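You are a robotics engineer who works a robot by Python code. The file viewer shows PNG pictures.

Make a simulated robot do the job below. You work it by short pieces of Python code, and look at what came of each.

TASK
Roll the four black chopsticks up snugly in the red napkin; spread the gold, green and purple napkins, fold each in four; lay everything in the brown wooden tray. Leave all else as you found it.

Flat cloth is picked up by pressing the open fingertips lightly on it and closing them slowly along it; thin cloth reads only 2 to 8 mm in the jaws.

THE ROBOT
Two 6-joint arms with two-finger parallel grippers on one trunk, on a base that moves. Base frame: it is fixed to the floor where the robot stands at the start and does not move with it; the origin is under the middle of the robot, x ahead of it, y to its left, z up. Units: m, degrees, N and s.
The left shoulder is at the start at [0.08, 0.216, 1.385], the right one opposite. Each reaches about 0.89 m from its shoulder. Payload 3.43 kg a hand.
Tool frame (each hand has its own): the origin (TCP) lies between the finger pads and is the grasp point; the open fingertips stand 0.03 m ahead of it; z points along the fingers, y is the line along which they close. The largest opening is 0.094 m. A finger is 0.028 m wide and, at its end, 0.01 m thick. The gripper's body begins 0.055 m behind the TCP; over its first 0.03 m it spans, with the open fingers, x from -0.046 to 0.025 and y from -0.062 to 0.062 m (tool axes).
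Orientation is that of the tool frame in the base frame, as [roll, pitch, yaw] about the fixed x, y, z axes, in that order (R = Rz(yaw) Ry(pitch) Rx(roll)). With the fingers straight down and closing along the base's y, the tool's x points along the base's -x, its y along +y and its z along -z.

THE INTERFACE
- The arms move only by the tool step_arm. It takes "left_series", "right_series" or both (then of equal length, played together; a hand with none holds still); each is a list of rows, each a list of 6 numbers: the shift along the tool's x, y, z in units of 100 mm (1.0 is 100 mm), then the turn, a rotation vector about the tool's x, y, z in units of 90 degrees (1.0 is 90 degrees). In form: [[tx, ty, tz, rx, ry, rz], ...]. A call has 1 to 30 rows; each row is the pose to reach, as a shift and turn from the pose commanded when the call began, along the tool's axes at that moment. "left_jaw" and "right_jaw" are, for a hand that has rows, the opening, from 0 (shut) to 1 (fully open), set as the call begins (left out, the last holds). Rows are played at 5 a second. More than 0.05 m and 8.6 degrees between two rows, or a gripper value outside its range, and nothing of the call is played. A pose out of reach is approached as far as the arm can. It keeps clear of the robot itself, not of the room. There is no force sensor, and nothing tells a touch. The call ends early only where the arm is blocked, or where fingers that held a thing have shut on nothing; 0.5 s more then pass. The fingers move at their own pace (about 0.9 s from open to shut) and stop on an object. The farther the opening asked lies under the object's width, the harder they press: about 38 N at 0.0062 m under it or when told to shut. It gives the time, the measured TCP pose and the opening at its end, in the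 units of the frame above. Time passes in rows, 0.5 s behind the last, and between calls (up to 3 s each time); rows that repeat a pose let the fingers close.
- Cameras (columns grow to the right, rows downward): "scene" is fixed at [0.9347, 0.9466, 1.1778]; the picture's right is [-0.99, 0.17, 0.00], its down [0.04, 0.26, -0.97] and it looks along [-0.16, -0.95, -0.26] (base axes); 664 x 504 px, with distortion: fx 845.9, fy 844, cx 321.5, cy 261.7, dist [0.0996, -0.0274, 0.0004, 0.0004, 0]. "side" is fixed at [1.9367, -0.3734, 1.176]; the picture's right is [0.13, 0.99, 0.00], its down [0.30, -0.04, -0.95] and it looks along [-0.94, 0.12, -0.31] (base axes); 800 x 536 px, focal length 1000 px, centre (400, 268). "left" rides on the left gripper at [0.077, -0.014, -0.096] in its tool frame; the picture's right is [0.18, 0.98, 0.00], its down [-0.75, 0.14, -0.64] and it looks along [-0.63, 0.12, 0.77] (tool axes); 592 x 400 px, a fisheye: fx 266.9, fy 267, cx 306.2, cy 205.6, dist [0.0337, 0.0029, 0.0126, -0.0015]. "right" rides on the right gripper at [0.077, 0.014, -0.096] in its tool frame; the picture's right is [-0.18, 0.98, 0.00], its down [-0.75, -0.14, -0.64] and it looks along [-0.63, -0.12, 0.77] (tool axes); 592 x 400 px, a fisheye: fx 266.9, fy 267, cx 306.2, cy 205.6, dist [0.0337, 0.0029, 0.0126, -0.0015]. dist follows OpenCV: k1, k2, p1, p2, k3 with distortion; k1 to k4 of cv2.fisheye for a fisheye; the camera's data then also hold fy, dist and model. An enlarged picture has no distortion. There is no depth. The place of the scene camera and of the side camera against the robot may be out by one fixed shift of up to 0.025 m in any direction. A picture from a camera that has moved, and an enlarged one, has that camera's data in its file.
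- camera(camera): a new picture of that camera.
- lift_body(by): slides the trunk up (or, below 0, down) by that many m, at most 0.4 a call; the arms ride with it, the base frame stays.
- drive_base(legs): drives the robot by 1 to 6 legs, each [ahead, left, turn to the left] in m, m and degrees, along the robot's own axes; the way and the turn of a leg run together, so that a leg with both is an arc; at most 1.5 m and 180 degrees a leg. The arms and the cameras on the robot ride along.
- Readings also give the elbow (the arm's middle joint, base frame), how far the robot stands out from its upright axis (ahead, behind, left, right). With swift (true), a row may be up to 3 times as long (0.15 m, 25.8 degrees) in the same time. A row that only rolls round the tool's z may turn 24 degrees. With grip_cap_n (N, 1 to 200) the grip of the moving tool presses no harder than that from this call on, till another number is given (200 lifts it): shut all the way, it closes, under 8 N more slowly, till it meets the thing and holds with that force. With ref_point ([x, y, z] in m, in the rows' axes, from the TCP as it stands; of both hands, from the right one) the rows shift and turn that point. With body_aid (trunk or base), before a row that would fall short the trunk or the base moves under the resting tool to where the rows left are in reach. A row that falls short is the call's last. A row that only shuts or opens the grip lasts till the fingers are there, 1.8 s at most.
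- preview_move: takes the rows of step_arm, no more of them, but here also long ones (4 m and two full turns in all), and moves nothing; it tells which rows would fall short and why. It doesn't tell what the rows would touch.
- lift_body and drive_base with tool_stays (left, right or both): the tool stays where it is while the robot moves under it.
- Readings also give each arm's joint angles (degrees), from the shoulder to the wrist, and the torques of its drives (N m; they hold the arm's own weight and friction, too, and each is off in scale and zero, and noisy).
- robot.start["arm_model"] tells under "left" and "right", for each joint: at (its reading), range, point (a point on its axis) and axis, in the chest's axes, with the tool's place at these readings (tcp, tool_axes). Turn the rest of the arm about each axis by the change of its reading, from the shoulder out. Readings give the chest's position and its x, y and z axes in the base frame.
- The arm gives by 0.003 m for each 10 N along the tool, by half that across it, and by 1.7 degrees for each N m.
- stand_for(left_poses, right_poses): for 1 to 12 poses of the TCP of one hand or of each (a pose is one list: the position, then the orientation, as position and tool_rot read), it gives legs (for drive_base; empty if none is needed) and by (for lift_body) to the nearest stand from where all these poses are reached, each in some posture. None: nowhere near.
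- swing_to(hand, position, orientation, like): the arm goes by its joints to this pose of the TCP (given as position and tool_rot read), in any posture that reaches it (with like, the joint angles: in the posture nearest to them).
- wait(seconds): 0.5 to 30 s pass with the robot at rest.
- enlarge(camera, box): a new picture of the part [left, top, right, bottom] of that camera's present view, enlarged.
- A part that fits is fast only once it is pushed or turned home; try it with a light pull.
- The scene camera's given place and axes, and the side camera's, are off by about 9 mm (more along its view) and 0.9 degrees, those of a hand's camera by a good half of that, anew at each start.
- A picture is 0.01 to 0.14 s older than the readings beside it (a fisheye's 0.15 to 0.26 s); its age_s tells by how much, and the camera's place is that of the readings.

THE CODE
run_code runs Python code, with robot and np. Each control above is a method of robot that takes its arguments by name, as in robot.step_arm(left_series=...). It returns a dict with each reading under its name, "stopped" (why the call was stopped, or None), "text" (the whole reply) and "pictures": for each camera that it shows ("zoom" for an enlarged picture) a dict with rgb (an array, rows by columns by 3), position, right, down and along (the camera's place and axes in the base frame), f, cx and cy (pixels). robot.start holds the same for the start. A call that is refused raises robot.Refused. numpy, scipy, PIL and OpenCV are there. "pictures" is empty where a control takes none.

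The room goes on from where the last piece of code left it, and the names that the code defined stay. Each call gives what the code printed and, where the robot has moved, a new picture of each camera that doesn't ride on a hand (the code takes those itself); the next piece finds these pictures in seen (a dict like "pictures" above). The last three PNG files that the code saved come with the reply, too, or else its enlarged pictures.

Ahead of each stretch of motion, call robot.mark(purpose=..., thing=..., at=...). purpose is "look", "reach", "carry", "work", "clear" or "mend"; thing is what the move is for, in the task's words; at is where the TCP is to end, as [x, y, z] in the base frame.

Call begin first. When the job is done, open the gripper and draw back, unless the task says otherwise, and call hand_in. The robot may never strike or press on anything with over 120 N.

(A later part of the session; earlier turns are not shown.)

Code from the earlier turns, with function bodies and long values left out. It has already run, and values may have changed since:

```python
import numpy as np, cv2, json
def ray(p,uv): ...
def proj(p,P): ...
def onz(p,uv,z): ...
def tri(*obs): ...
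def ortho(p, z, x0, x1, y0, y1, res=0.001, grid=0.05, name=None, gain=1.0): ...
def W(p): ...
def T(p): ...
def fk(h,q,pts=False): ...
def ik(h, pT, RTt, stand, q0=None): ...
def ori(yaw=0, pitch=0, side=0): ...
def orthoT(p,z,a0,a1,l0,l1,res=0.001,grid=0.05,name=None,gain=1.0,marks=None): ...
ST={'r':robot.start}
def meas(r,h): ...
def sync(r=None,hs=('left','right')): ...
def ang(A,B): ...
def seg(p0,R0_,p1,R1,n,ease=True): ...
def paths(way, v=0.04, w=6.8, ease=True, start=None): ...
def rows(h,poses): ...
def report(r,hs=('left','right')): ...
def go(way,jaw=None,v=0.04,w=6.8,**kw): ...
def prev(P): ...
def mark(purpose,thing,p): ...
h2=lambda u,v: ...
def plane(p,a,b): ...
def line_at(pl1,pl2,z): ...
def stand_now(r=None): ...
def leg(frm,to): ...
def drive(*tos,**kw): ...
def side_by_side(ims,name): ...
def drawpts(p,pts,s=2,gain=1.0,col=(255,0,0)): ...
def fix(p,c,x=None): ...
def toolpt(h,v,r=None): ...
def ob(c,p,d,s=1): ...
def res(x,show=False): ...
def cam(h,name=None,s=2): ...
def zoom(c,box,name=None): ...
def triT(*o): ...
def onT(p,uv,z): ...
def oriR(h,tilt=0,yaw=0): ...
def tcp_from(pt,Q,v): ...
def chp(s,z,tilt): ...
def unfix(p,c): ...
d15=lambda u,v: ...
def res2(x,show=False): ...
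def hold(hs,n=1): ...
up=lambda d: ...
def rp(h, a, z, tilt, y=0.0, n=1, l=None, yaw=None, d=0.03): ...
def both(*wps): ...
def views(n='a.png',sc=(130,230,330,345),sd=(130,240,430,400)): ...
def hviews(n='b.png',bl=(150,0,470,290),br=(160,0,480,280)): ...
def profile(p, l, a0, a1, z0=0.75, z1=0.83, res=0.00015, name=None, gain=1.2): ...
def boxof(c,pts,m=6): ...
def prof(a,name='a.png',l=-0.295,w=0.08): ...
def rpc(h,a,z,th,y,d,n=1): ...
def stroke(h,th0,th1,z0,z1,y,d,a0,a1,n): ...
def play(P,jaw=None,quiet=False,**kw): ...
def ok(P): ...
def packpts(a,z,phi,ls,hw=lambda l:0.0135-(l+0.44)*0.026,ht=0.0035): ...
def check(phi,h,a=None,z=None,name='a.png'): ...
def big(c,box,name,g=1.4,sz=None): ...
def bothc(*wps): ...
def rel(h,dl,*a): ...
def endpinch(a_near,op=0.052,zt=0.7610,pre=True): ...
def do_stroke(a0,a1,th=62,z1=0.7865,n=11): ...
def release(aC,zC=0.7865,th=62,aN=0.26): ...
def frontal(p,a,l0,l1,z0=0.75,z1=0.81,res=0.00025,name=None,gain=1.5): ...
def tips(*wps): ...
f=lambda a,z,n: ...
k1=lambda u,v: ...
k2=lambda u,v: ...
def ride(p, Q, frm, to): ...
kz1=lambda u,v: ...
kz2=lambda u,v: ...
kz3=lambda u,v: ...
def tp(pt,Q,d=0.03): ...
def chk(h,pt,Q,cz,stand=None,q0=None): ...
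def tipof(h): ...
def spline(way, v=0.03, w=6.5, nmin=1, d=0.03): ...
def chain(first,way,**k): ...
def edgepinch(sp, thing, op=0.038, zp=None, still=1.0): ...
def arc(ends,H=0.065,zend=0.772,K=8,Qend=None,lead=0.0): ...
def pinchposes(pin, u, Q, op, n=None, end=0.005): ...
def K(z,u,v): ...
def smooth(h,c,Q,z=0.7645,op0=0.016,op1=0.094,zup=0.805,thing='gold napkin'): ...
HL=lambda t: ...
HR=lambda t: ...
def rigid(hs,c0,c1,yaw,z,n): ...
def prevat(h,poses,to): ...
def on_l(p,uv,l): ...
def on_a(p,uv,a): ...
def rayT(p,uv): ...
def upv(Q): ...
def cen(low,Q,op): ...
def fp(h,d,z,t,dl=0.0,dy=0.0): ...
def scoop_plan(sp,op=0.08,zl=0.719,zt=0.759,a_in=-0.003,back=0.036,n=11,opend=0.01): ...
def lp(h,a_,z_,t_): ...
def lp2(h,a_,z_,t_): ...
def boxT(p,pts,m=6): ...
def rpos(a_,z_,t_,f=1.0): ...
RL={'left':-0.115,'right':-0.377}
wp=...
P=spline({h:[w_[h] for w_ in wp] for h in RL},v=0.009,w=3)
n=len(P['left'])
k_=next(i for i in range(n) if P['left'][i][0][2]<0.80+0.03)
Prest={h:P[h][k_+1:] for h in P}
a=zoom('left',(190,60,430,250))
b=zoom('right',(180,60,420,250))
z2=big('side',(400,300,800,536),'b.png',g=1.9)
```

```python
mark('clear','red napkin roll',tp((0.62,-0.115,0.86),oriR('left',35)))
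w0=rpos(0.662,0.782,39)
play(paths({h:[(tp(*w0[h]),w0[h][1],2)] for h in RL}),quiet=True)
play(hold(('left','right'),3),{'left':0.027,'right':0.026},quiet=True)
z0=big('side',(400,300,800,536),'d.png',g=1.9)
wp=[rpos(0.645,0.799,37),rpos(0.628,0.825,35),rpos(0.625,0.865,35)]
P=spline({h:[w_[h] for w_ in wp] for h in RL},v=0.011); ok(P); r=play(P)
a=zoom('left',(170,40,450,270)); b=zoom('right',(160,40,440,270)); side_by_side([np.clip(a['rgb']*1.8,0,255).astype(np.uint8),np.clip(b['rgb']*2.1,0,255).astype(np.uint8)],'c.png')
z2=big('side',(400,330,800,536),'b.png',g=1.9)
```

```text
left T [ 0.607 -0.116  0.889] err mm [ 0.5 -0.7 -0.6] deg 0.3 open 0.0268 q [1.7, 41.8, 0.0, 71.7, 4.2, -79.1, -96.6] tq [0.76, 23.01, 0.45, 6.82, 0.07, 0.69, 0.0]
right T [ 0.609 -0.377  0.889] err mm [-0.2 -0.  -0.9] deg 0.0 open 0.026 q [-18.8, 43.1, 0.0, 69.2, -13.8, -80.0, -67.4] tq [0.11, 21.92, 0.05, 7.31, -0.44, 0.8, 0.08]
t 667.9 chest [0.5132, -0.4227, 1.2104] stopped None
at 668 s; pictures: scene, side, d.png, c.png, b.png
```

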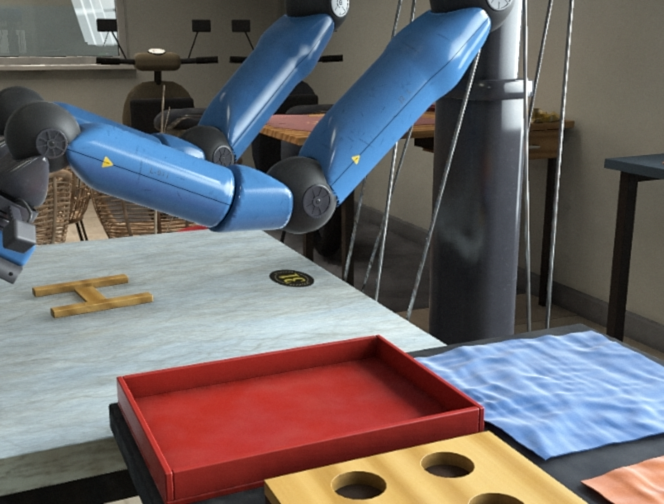

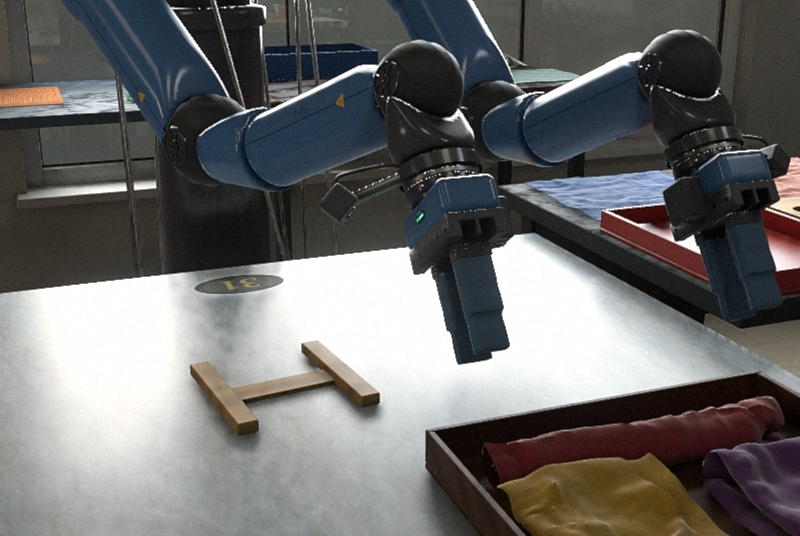

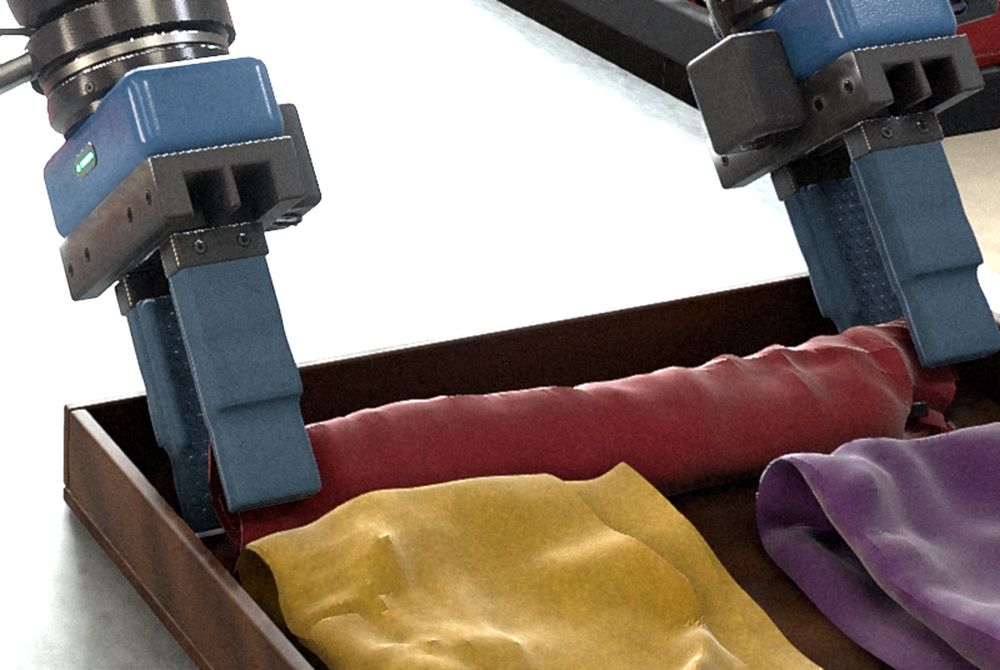

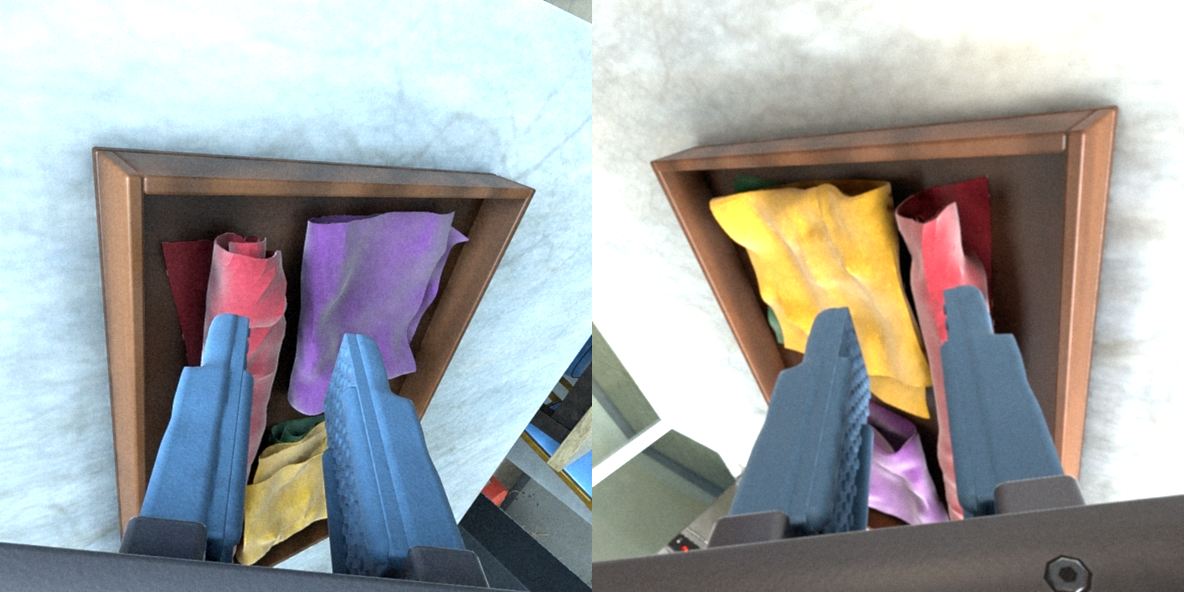

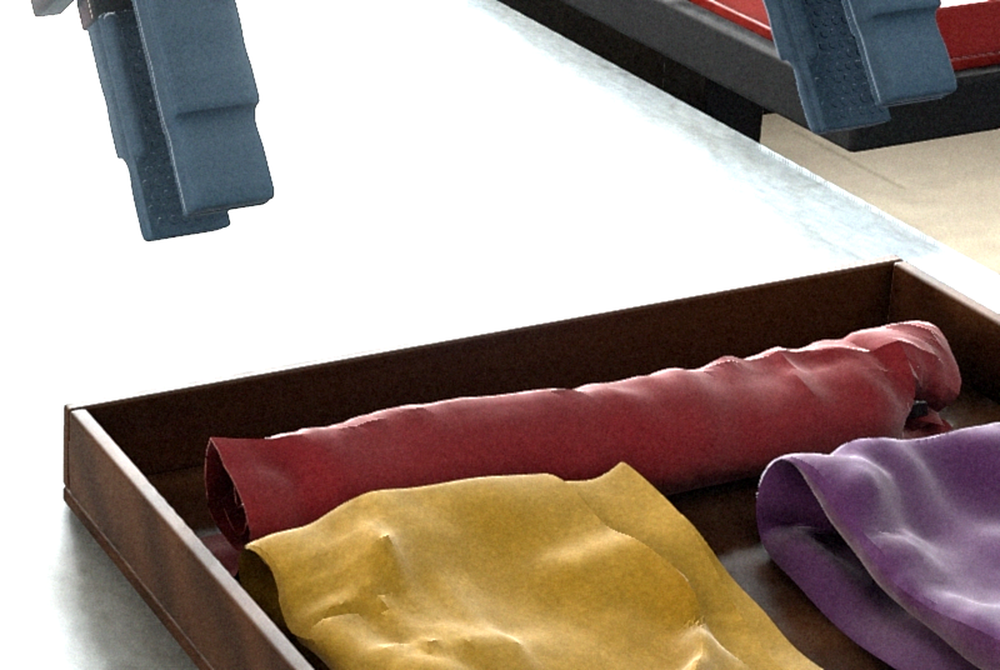

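```python
za=big('left',(225,110,335,220),'a.png',g=1.6)
zb=big('right',(280,85,380,195),'b.png',g=1.9)
zc=big('side',(715,385,800,450),'c.png',g=2.2)
```

```text
at 668 s; pictures: a.png, b.png, c.png
```

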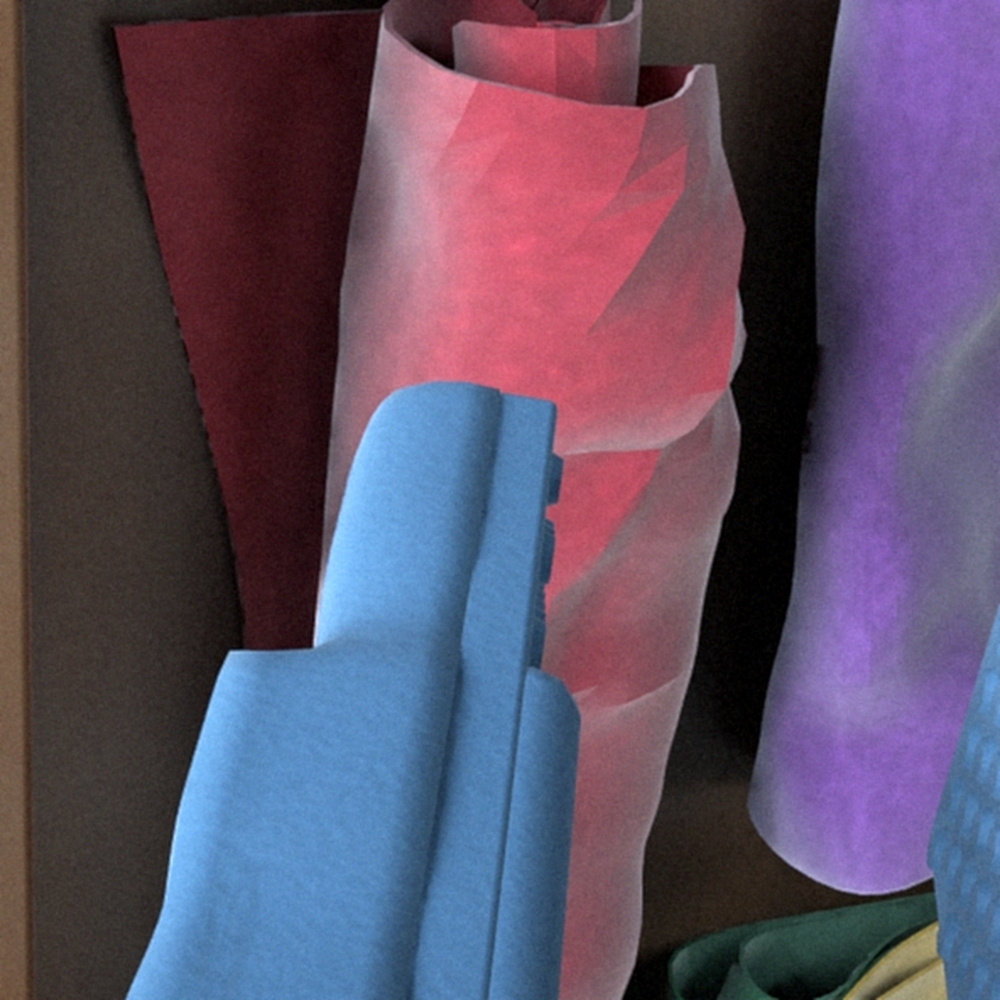

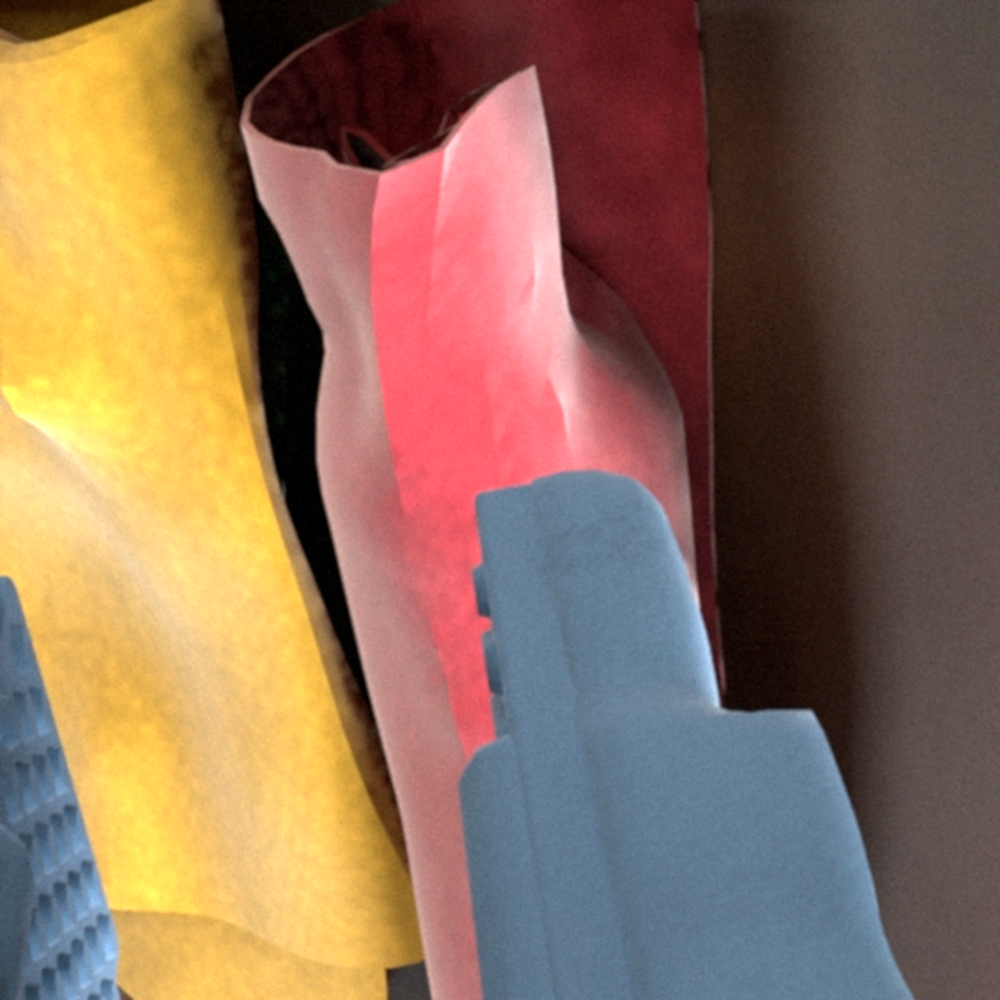

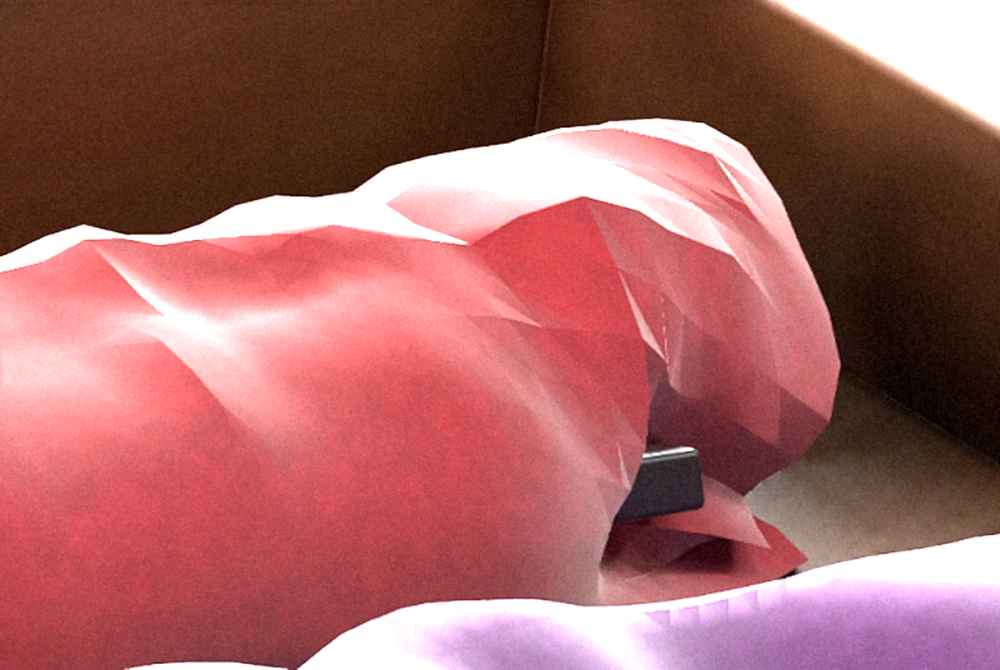

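```python
for uv in ((380,30),(340,300),(320,600)): print('L near',onT(*K(za,*uv),0.782))
for uv in ((712,70),(742,230),(738,440),(690,690),(640,950)): print('L far',onT(*K(za,*uv),0.782))
for uv in ((117,28),(180,340),(243,640)): print('L tail',onT(*K(za,*uv),0.767))
for uv in ((245,110),(320,430),(365,700),(425,970)): print('R far',onT(*K(zb,*uv),0.78))
for uv in ((535,68),(575,330),(682,420),(715,690)): print('R near',onT(*K(zb,*uv),0.78))
for uv in ((698,5),(712,400),(725,690)): print('R tail',onT(*K(zb,*uv),0.767))
zs=zoom('side',(470,385,800,500)); frontal(zs,0.652,-0.42,-0.08,0.75,0.82,res=0.0003,name='a.png',gain=2.0)
```

```text
L near [[ 0.642 -0.111  0.782]]
L near [[ 0.64  -0.136  0.782]]
L near [[ 0.64  -0.169  0.782]]
L far [[ 0.678 -0.117  0.782]]
L far [[ 0.685 -0.134  0.782]]
L far [[ 0.691 -0.159  0.782]]
L far [[ 0.691 -0.193  0.782]]
L far [[ 0.691 -0.236  0.782]]
L tail [[ 0.625 -0.116  0.767]]
L tail [[ 0.631 -0.146  0.767]]
L tail [[ 0.639 -0.183  0.767]]
R far [[ 0.688 -0.385  0.78 ]]
R far [[ 0.686 -0.353  0.78 ]]
R far [[ 0.687 -0.319  0.78 ]]
R far [[ 0.685 -0.28   0.78 ]]
R near [[ 0.655 -0.389  0.78 ]]
R near [[ 0.654 -0.366  0.78 ]]
R near [[ 0.643 -0.358  0.78 ]]
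R near [[ 0.642 -0.329  0.78 ]]
R tail [[ 0.646 -0.39   0.767]]
R tail [[ 0.647 -0.353  0.767]]
R tail [[ 0.648 -0.32   0.767]]
at 668 s; pictures: a.png
```

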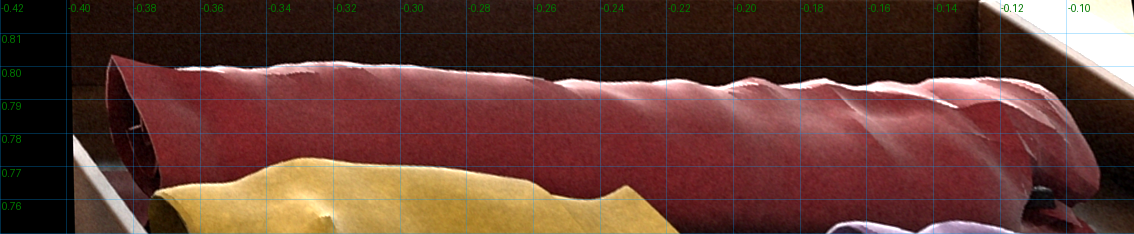

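```python
way={'left':[((0.56,-0.12,0.96),oriR('left',42))],'right':[((0.56,-0.40,0.96),oriR('right',42))]}
P=spline(way,v=0.03); ok(P); mark('clear','red napkin roll',P['left'][-1][0]+np.array([0,0,0.16]))
r=play(P,{'left':0.094,'right':0.094},quiet=True)
r=robot.lift_body(by=0.16); ST['r']=r; sync(r); report(r)
pl=cam('left'); pr=cam('right')
pts=[(a_,l_,0.78) for a_ in (0.59,0.87) for l_ in (-0.42,-0.08)]
zl=zoom('left',[int(x) for x in boxT(pl,pts)]); zr=zoom('right',[int(x) for x in boxT(pr,pts)])
A=orthoT(zl,0.78,0.58,0.88,-0.43,-0.07,res=0.0005,grid=0.05,gain=1.6); B=orthoT(zr,0.78,0.58,0.88,-0.43,-0.07,res=0.0005,grid=0.05,gain=1.7)
side_by_side([np.array(A),np.array(B)],'t.png')
sp=robot.start['pictures']; print(sp.keys())
side_by_side([sp['scene']['rgb'],cam('scene')['rgb']],'a.png'); side_by_side([sp['side']['rgb'],cam('side')['rgb']],'b.png')
```

```text
left T [ 0.541 -0.12   1.14 ] err mm [0. 0. 0.] deg 0.0 open 0.094 q [2.4, 35.2, 0.0, 100.1, 5.3, -93.9, -95.4] tq [0.6, 20.59, 0.22, 6.59, 0.05, 0.75, 0.01]
right T [ 0.541 -0.4    1.141] err mm [0. 0. 0.] deg 0.0 open 0.094 q [-20.4, 35.8, 0.0, 99.0, -16.8, -95.8, -72.0] tq [0.22, 19.66, 0.09, 6.69, -0.37, 0.77, 0.0]
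t 672.0 chest [0.5136, -0.4224, 1.3691] stopped None
dict_keys(['scene', 'right', 'left', 'side'])
at 672 s; pictures: scene, side, t.png, a.png, b.png
```

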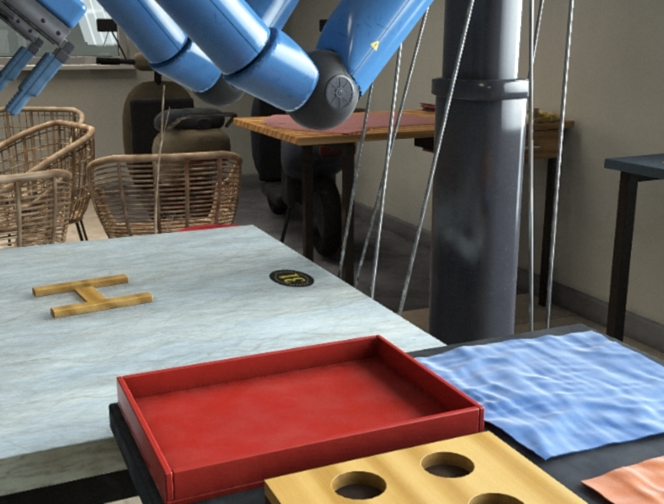

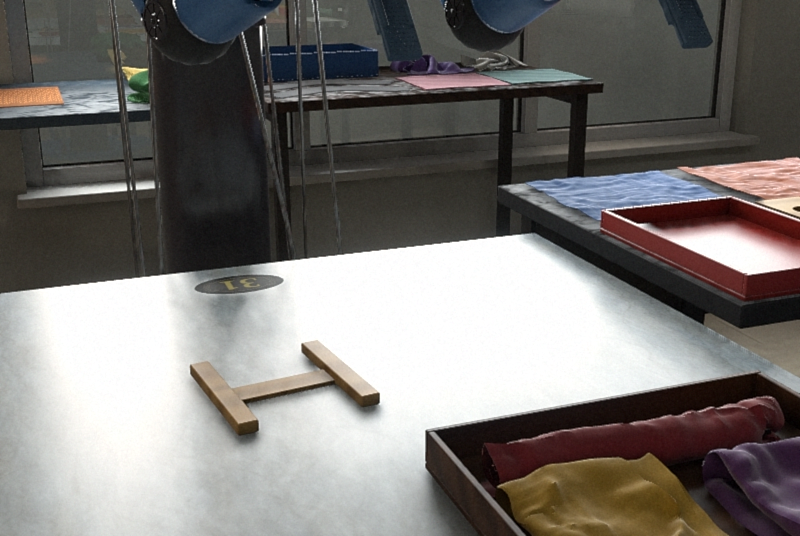

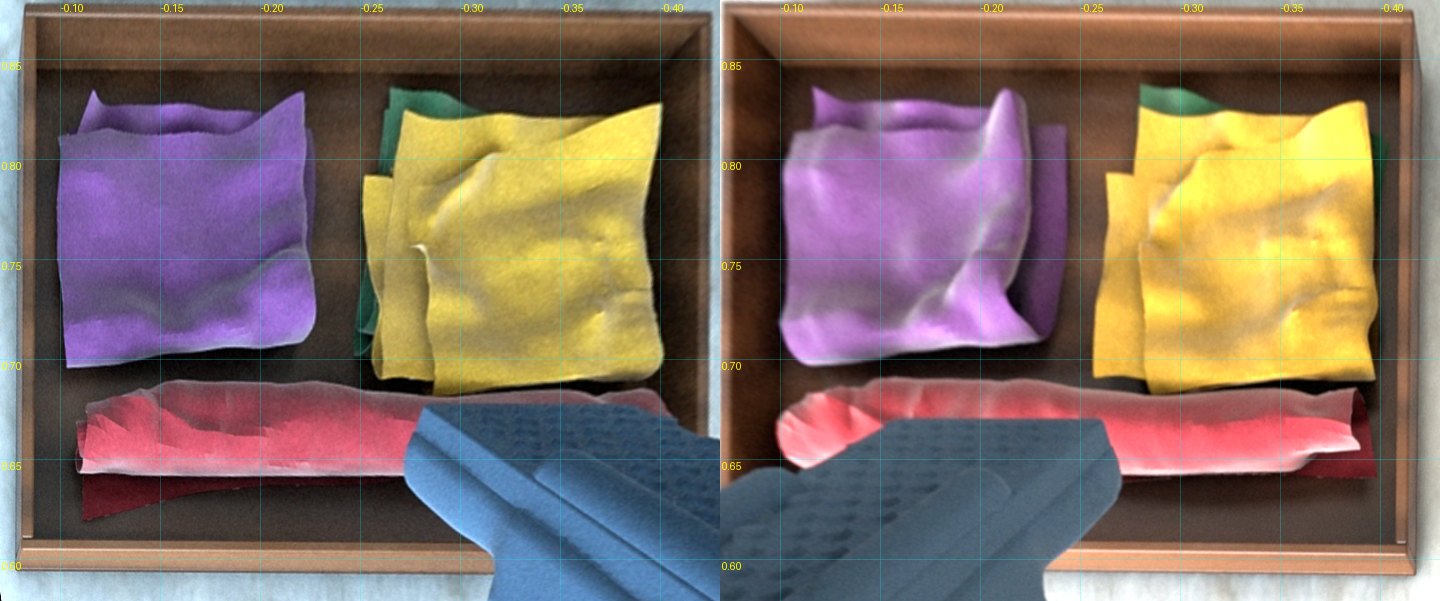

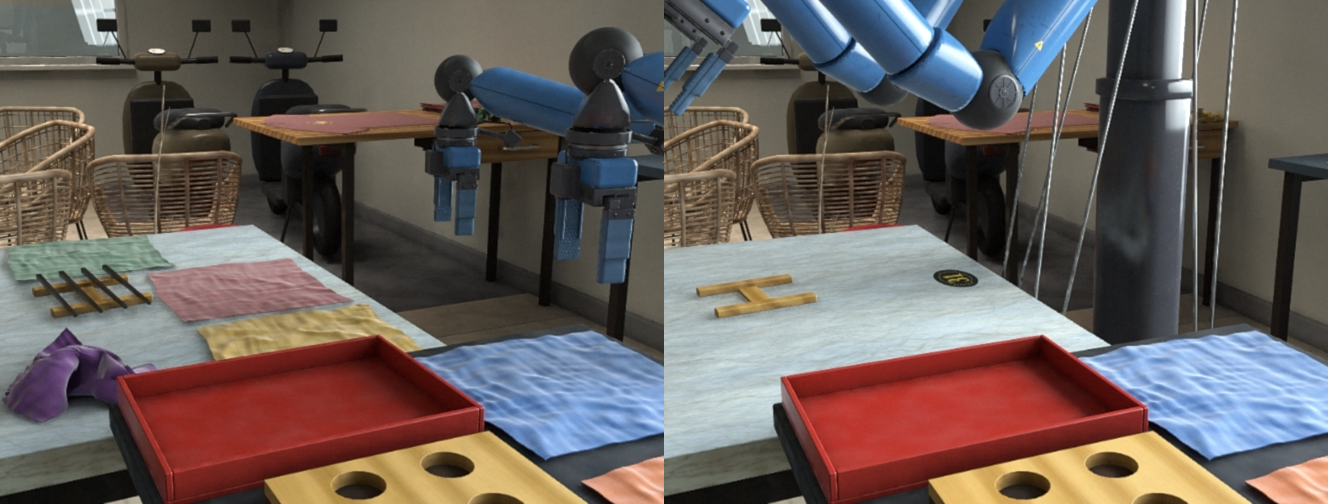

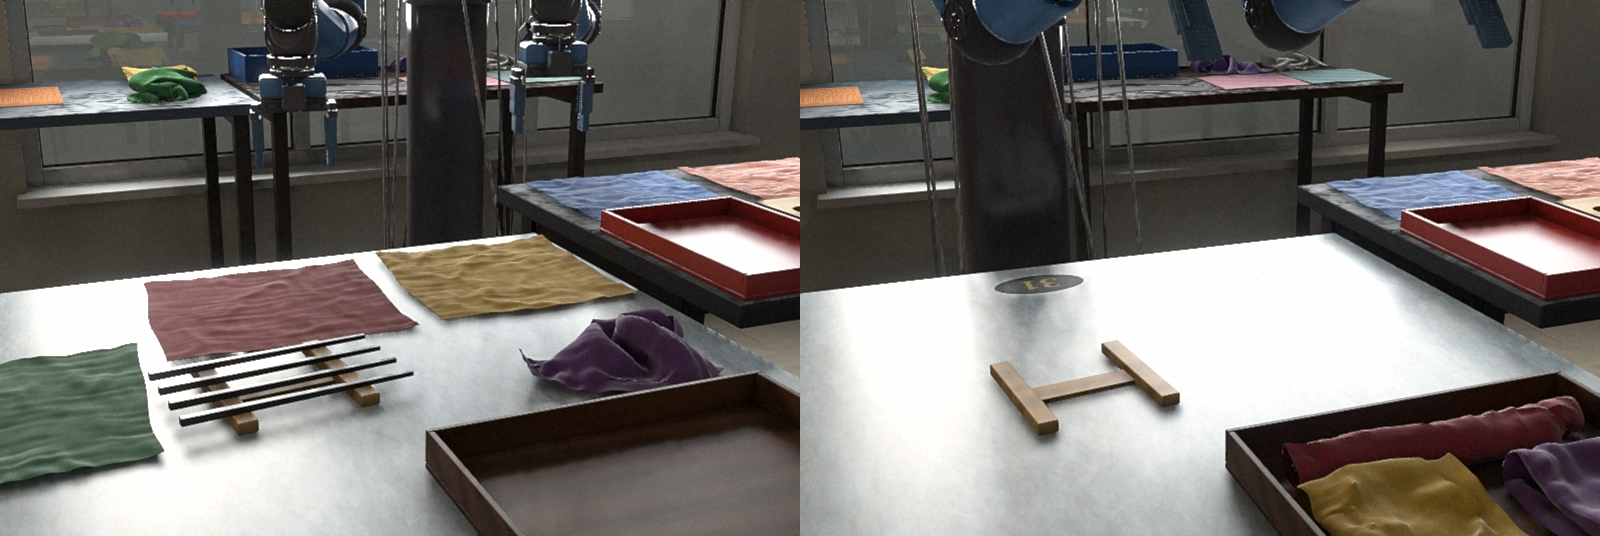

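Request:
hand_in()

```text
Handed in.
```

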